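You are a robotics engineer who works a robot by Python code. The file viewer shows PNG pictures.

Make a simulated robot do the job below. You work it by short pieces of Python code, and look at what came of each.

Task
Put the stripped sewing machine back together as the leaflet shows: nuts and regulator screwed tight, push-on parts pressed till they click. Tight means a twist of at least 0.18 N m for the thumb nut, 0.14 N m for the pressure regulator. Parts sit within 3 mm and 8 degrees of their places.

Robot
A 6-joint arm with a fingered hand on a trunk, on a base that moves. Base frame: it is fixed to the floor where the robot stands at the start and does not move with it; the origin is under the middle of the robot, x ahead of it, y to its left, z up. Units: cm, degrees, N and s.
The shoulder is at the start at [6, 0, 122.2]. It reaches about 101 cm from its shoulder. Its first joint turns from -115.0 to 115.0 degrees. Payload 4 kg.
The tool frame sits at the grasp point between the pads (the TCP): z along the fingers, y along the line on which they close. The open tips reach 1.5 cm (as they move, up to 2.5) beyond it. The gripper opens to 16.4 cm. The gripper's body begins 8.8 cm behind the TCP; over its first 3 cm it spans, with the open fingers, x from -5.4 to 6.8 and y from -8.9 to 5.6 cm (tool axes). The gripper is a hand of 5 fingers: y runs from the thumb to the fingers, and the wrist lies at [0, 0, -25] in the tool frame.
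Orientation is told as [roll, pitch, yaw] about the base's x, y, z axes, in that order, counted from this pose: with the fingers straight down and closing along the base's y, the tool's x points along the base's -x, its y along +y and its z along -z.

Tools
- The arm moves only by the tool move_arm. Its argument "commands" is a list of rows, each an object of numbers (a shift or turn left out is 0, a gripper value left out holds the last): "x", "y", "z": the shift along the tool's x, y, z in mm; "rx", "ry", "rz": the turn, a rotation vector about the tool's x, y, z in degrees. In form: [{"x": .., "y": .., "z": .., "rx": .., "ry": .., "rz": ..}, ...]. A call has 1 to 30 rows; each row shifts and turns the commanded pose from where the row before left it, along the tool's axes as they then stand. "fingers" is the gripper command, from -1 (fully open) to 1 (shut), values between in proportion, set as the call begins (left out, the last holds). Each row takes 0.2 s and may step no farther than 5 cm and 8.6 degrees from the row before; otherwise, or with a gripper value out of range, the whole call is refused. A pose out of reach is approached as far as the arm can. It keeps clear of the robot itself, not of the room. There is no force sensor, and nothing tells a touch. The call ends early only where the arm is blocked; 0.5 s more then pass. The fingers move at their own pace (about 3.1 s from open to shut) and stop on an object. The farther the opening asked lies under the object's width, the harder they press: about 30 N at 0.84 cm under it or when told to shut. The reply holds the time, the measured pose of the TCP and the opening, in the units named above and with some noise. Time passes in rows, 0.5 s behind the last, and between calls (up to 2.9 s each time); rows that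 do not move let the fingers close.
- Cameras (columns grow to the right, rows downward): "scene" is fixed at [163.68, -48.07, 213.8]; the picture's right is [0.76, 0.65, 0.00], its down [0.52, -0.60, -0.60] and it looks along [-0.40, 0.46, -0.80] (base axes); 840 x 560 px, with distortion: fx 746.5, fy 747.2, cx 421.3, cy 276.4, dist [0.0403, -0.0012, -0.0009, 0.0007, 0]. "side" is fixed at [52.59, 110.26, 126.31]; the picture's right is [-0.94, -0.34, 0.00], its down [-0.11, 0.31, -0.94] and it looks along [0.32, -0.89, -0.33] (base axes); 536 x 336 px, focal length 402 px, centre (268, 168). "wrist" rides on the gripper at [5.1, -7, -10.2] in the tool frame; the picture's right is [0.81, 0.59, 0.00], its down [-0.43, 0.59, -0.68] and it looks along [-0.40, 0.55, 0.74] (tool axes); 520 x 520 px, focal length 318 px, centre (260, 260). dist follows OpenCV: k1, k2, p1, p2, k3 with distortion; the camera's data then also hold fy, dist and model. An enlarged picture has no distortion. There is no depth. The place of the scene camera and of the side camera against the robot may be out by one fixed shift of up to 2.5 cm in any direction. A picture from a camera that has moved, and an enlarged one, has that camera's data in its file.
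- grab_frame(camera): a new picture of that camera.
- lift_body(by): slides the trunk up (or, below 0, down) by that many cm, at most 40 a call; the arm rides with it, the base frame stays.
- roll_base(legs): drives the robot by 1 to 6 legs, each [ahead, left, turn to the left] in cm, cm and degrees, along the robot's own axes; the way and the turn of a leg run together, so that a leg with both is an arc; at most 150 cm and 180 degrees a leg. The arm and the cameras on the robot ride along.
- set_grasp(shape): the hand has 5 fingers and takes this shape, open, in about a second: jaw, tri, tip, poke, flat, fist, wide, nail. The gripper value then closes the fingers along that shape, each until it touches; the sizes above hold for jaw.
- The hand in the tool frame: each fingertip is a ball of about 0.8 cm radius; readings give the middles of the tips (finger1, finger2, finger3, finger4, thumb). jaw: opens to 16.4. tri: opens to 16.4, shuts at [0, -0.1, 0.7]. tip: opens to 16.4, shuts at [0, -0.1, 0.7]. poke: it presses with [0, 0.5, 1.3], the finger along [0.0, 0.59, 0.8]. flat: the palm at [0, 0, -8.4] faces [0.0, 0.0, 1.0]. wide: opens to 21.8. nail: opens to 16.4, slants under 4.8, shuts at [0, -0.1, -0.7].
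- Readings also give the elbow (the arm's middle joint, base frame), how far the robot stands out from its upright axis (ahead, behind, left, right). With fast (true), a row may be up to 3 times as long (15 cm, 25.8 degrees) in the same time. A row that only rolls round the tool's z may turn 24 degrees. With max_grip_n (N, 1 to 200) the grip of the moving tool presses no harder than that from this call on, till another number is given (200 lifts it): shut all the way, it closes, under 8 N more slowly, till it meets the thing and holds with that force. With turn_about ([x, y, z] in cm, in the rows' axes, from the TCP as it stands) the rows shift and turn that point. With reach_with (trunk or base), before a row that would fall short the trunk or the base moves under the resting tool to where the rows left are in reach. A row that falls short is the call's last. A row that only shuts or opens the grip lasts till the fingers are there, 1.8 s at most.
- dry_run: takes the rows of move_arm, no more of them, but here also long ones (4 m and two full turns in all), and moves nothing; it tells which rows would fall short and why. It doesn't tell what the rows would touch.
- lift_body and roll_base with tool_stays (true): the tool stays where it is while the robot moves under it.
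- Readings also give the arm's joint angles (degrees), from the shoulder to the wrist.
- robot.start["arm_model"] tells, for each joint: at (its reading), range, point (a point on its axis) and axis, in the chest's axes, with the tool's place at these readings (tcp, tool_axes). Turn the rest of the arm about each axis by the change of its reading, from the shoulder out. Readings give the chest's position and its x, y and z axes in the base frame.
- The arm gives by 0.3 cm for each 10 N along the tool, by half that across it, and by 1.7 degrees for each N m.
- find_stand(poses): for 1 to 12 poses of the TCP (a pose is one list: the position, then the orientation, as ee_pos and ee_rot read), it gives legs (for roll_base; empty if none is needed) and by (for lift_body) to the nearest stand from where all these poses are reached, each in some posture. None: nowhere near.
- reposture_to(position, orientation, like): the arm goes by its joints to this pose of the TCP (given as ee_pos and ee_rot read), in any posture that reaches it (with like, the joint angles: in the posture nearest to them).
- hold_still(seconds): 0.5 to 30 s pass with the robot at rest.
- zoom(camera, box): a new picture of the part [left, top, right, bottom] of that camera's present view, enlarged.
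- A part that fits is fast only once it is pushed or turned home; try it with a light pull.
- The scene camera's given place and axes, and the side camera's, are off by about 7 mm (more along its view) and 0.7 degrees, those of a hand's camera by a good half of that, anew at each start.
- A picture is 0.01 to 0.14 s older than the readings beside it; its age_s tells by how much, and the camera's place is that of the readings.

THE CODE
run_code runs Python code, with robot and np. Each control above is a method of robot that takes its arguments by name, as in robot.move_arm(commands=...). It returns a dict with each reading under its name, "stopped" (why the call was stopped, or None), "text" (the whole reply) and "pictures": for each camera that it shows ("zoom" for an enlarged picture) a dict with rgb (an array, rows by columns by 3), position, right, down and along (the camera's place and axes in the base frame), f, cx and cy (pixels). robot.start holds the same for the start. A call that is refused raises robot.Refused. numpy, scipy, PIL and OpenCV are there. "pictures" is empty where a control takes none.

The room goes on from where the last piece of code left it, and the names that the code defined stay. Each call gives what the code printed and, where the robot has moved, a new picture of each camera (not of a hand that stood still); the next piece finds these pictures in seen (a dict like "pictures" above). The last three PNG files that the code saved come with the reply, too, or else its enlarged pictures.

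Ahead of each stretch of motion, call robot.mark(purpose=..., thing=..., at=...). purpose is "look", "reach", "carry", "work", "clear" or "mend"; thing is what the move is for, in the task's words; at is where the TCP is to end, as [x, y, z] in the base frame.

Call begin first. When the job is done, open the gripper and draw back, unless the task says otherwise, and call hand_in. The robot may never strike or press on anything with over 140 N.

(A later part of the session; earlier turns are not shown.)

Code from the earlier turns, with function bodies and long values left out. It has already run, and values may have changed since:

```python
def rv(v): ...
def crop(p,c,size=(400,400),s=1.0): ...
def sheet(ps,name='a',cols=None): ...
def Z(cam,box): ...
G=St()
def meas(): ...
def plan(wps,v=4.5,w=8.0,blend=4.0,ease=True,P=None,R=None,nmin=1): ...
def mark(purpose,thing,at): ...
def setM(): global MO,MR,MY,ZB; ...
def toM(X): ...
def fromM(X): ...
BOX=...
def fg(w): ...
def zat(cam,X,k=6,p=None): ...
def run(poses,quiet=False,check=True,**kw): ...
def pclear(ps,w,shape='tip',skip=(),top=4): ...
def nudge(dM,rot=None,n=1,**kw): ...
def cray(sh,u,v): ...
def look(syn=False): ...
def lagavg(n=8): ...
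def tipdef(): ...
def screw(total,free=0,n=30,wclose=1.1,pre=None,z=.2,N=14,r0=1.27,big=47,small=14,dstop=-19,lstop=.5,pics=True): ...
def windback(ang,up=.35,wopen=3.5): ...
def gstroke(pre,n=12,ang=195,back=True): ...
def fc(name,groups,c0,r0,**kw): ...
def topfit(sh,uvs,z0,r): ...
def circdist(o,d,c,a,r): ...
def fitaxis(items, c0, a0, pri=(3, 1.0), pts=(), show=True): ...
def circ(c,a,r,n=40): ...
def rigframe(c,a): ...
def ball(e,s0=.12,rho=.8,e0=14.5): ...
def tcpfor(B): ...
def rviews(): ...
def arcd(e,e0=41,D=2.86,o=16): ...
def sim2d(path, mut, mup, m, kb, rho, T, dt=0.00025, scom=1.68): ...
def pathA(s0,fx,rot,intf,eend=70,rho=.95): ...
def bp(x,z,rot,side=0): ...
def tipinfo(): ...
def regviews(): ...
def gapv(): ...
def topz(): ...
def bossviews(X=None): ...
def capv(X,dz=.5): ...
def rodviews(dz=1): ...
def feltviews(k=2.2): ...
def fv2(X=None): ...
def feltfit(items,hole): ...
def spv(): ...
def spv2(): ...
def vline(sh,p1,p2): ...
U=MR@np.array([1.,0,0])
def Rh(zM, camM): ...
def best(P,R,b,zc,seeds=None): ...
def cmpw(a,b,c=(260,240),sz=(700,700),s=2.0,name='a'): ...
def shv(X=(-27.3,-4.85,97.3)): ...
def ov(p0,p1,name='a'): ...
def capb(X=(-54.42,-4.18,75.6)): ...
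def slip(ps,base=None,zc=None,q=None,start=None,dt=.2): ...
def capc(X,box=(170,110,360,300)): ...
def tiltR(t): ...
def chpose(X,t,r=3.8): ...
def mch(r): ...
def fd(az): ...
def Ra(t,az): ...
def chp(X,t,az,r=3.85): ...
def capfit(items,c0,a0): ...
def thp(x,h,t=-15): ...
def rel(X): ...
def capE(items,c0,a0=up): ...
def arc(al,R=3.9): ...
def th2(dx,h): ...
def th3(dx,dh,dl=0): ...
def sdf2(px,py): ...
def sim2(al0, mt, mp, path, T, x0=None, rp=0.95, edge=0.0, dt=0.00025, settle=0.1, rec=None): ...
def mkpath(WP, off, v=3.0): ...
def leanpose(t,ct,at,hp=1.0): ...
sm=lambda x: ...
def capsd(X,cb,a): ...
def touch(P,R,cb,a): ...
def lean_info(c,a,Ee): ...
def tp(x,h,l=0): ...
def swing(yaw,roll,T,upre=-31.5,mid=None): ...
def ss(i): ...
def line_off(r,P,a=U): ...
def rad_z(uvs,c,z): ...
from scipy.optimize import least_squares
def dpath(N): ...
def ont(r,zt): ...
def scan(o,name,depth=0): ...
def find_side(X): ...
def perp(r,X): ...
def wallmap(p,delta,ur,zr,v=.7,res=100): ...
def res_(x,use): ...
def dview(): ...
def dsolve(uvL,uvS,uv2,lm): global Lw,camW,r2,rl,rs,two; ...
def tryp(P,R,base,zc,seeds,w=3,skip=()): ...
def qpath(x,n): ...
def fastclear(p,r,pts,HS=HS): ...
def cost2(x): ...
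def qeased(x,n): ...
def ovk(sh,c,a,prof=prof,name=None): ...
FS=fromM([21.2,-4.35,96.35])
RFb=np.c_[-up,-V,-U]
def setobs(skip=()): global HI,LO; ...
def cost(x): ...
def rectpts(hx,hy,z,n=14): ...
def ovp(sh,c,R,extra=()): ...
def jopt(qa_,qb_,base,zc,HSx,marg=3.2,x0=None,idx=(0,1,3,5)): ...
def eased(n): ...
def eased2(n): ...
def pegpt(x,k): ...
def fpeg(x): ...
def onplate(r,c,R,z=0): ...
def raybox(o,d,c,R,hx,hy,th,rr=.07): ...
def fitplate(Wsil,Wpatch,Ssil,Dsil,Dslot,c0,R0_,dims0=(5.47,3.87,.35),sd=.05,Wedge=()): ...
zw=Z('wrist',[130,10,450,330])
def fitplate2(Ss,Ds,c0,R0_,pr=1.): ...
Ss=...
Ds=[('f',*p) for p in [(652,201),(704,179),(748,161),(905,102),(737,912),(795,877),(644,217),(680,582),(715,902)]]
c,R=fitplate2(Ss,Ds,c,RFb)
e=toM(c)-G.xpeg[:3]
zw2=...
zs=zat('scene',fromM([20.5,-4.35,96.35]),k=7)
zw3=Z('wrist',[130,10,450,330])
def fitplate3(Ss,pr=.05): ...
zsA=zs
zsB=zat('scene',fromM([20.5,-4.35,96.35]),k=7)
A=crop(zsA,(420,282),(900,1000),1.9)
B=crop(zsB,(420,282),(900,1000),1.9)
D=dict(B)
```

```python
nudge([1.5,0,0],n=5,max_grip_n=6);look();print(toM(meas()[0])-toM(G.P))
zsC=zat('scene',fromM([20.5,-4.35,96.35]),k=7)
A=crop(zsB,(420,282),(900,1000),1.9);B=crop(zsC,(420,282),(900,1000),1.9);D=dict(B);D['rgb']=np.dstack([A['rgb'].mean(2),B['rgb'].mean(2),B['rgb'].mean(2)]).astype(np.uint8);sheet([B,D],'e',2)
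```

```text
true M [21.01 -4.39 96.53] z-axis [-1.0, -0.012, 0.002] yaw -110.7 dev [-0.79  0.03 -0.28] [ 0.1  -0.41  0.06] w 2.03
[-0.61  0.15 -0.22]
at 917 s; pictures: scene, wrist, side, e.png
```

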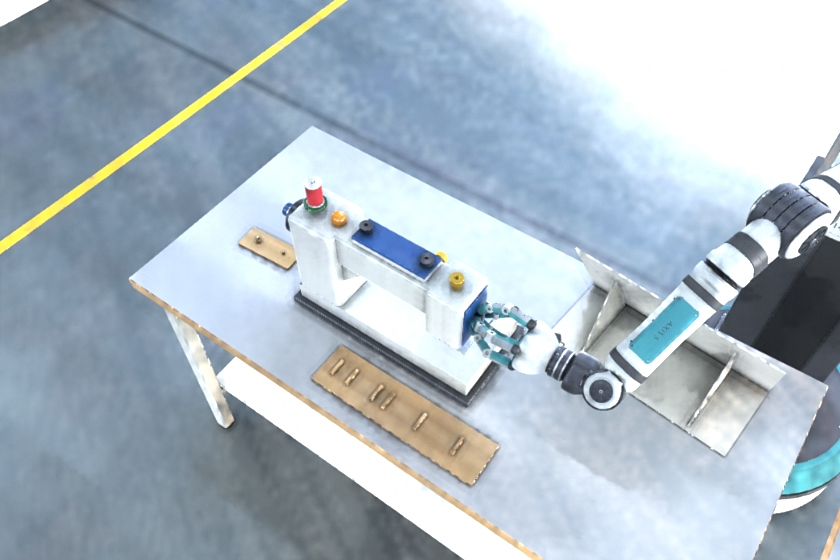

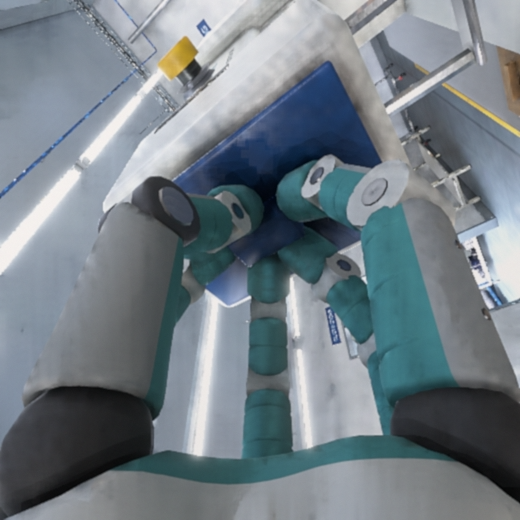

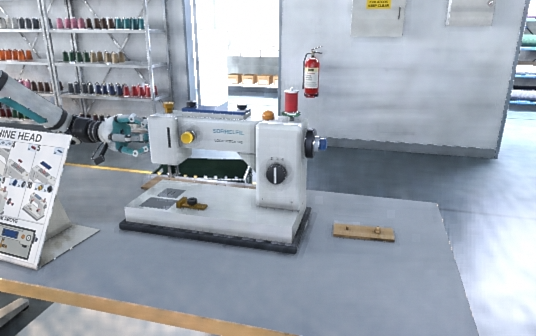

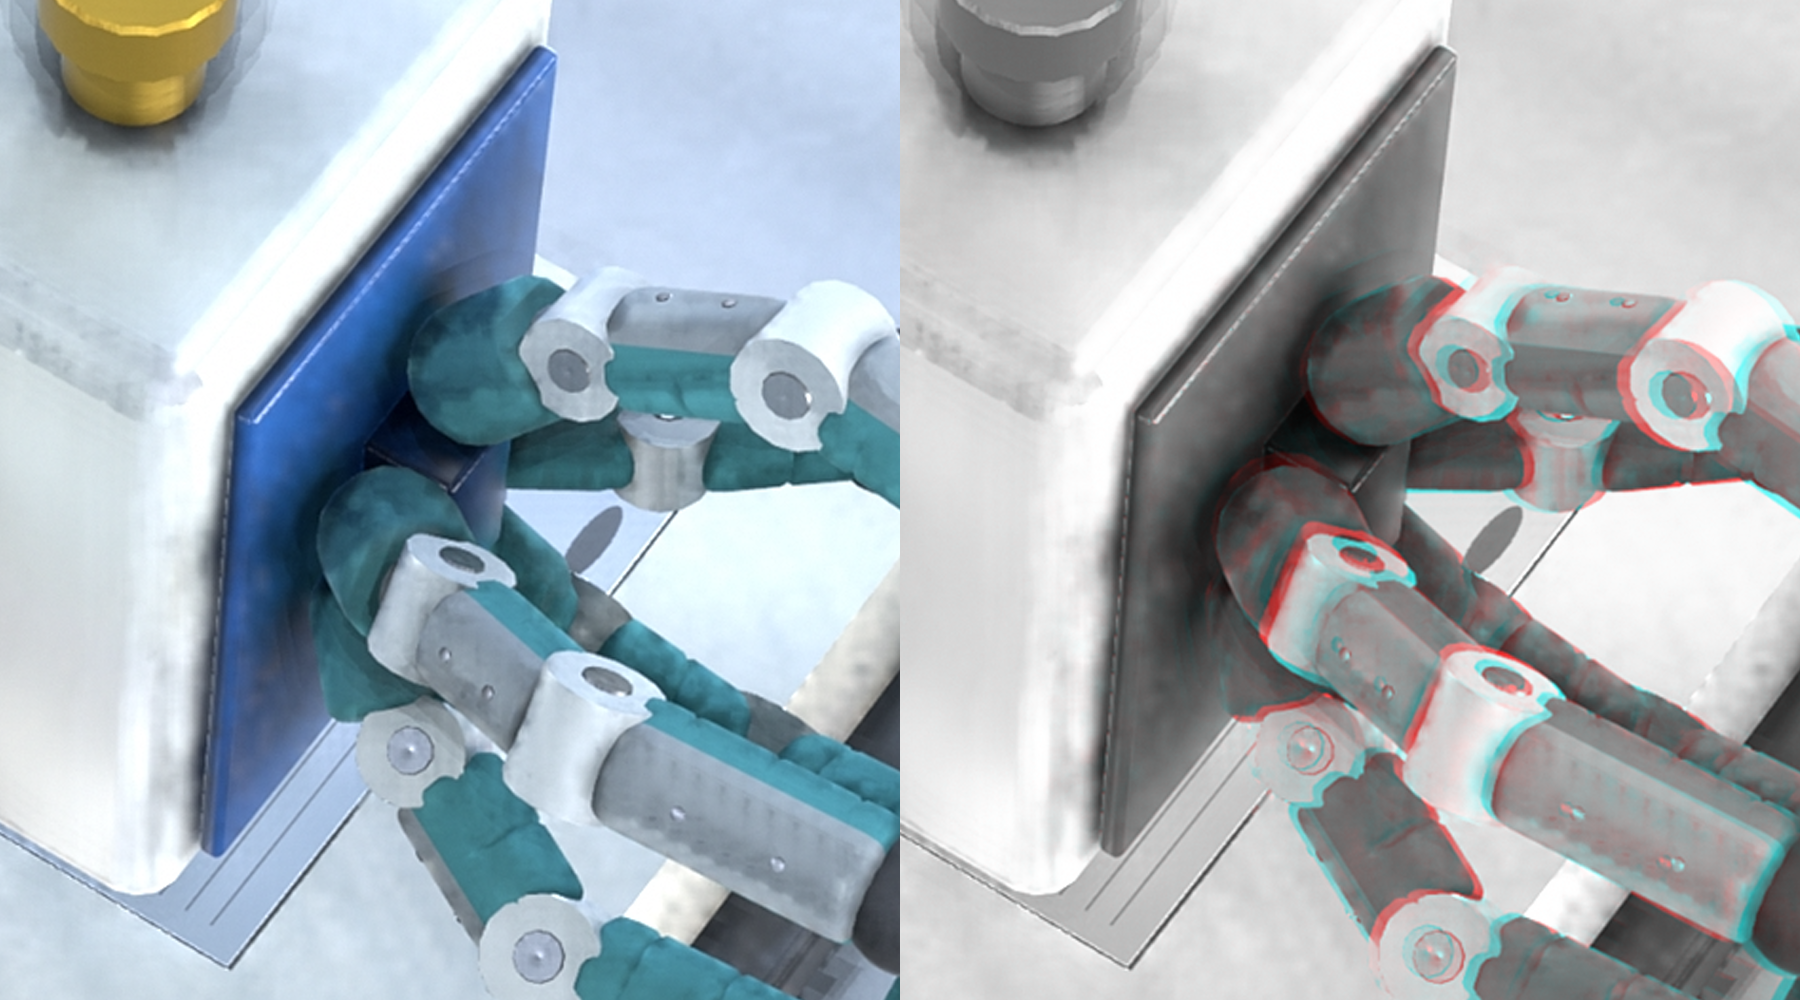

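```python
BOX['fplate2']=([19,-8.2,90.8],[19.45,-.45,101.8]);BOX['fhandle']=([19,-5.2,94.8],[21,-3.5,97.8]);BOX.pop('fpeg',None)
Pe=fromM([35,-3,104]);Re=rv(MR@np.array([0,-25,0.]))@G.R;print((Re[:,2]@MR).round(2))
wp=[(G.P+4.5*U,G.R),(Pe,Re)]
ps=plan(wp,v=2.0,w=5,blend=2.5)
pclear(ps,16.4,'jaw',skip=('tstud','dpeg','fhandle','fplate2','head'),top=5);pclear(ps[3:],10,'jaw',skip=('tstud','dpeg'),top=5)
print([toM(p[0]).round(1).tolist() for p in ps]);G.psE=ps
```

```text
[-0.91 -0.01 -0.41]
10 rows, ikerr 0.00 q end [ 12.  52.   0.  78. -78.  65.  34.] min [  12.   52.    0.   53. -105.   65.   34.] max [ 20.  79.   0.  78. -78.  76.  46.] [(3.04, 'leaflet', 'forearm', 0), (4.99, 'reg', 'f4', 0), (5.9, 'foot', 'f1', 0), (6.02, 'leaflet', 'cam', 8), (6.32, 'bed', 'f1', 0)]
7 rows, ikerr 0.00 q end [ 12.  52.   0.  78. -78.  65.  34.] min [ 12.  52.   0.  64. -99.  65.  34.] max [ 16.  71.   0.  78. -78.  75.  46.] [(5.87, 'leaflet', 'forearm', 0), (6.02, 'leaflet', 'cam', 5), (6.14, 'fhandle', 'f1', 0), (6.57, 'fhandle', 'f2', 0), (6.65, 'fplate2', 'f4', 0)]
[[22.9, -4.4, 96.8], [24.7, -4.4, 96.8], [26.4, -4.3, 97.3], [28.0, -4.1, 98.2], [29.4, -3.9, 99.4], [30.8, -3.7, 100.5], [32.2, -3.5, 101.6], [33.5, -3.2, 102.8], [34.6, -3.1, 103.7], [35.0, -3.0, 104.0]]
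at 917 s; pictures: none, as the robot has not moved
```

```python
mark('clear','face plate',Pe)
G.r=robot.move_arm(commands=[{'x':0}],fingers=fg(4.2));print(G.r['width'])
assert G.r['width']>3.4
run(G.psE,fingers=-1)
look()
A=zat('scene',fromM([12,-4,97]),k=4.5);B=zat('scene',fromM([-16,-4,101]),k=4.5);C=zat('side',fromM([10,0,93]),k=3);D=zat('side',fromM([-15,0,98]),k=3)
sheet([crop(A,(420,282),(940,640),1.12),crop(B,(420,282),(940,640),1.12),crop(C,(268,168),(940,640),1.76),crop(D,(268,168),(940,640),1.76)],'d',2)
```

```text
4.23
t 921.4 pos [134.24  21.98 103.95] rot [1.8, -65.4, -175.9] w 16.4 err [-0.14 -0.02 -0.05] [-0.1  -0.13  0.16] q [12.2, 51.5, 0.0, 77.6, -78.1, 64.5, 34.3] stop None
  true M [ 34.56  -3.06 103.83] z-axis [-0.909, -0.011, -0.417] yaw -1.1 dev [-0.44 -0.06 -0.17] [-0.04 -0.19  0.04] w 16.4
at 921 s; pictures: scene, wrist, side, d.png
```

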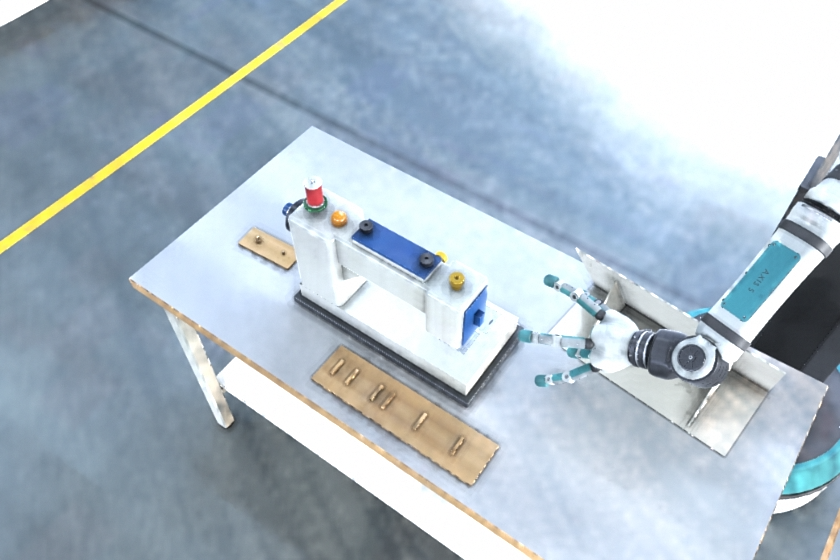

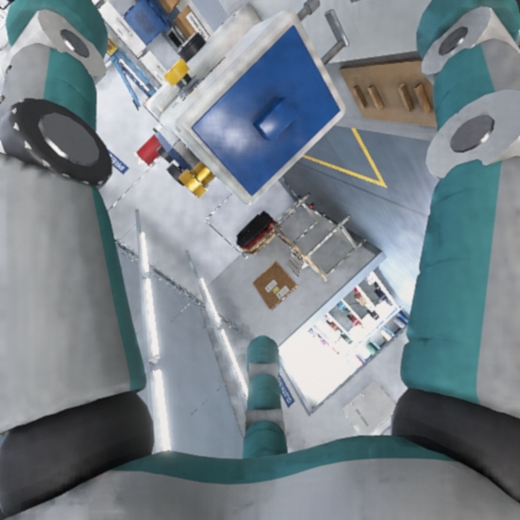

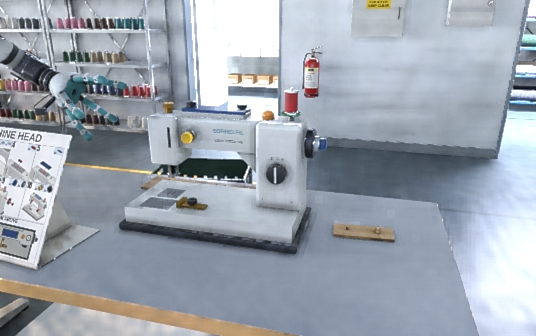

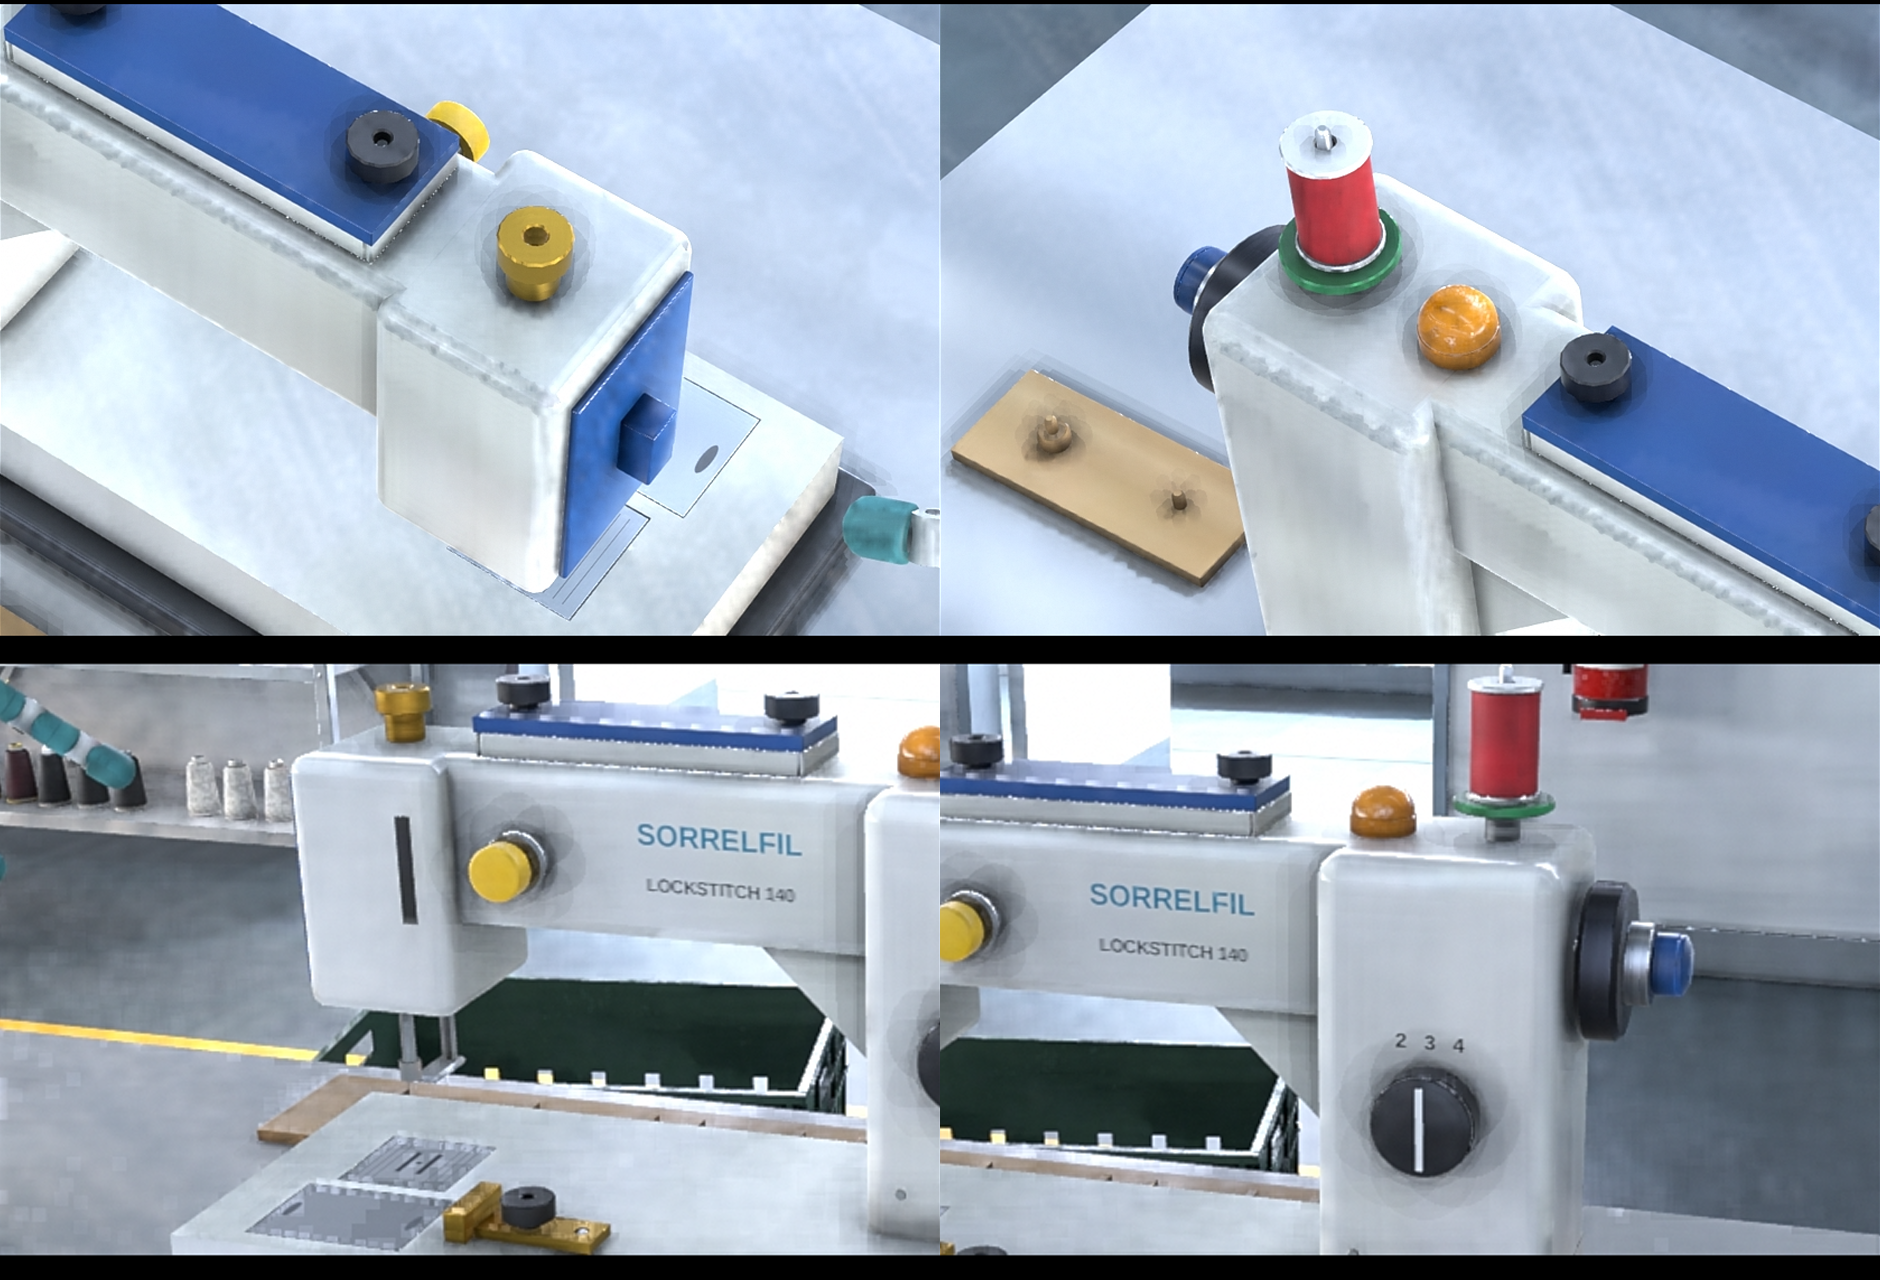

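```python
pts=[([8.45,-4.8,105.2],12),([-5.6,-4.8,105.2],12),([15.1,-4.8,104],12),([-16,-4.8,105],8),([-24,-4.8,97.3],7),([9,4,81.5],6)]
sheet([crop(zat('side',fromM(p),k=k),(268,168),(620,390),1.15) for p,k in pts],'d',3)
zq=zat('wrist',fromM([19,-4.33,96.3]),k=2.4);sheet([crop(zq,(260,260),(900,900),1.73)],'e',1)
```

```text
at 921 s; pictures: d.png, e.png
```

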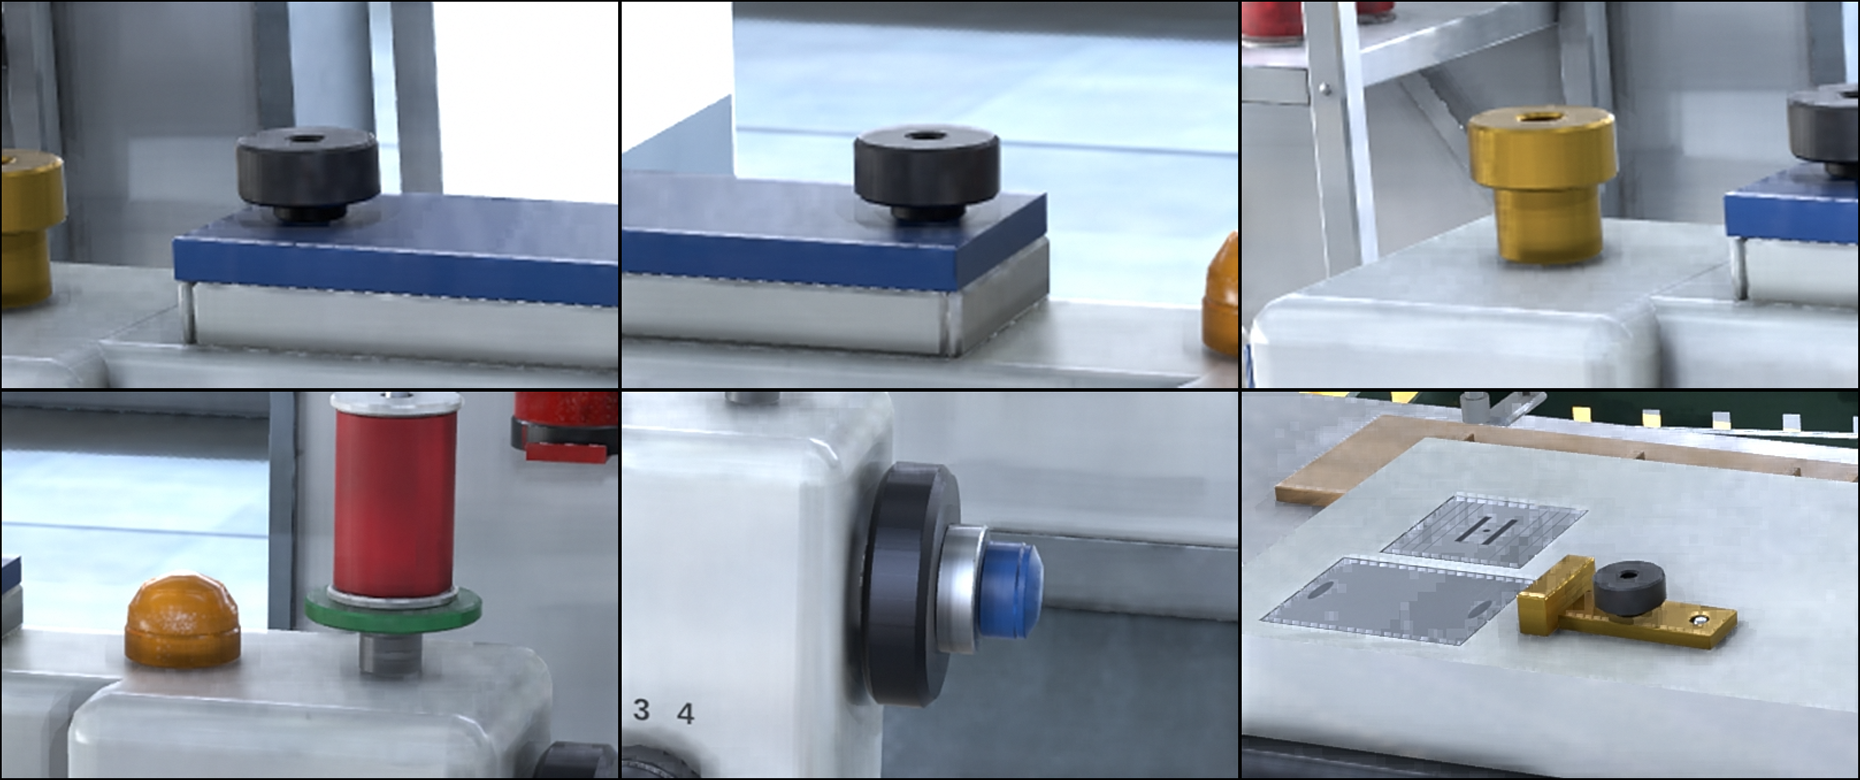

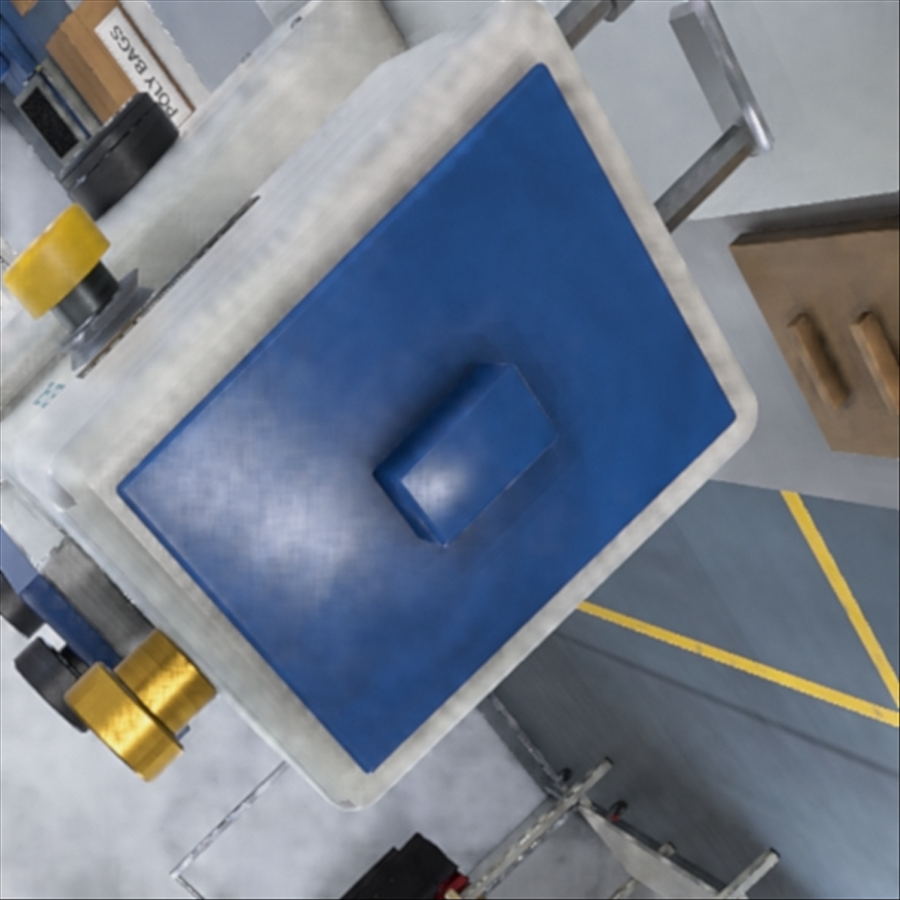

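Request:
hand_in()

```text
Handed in.
```

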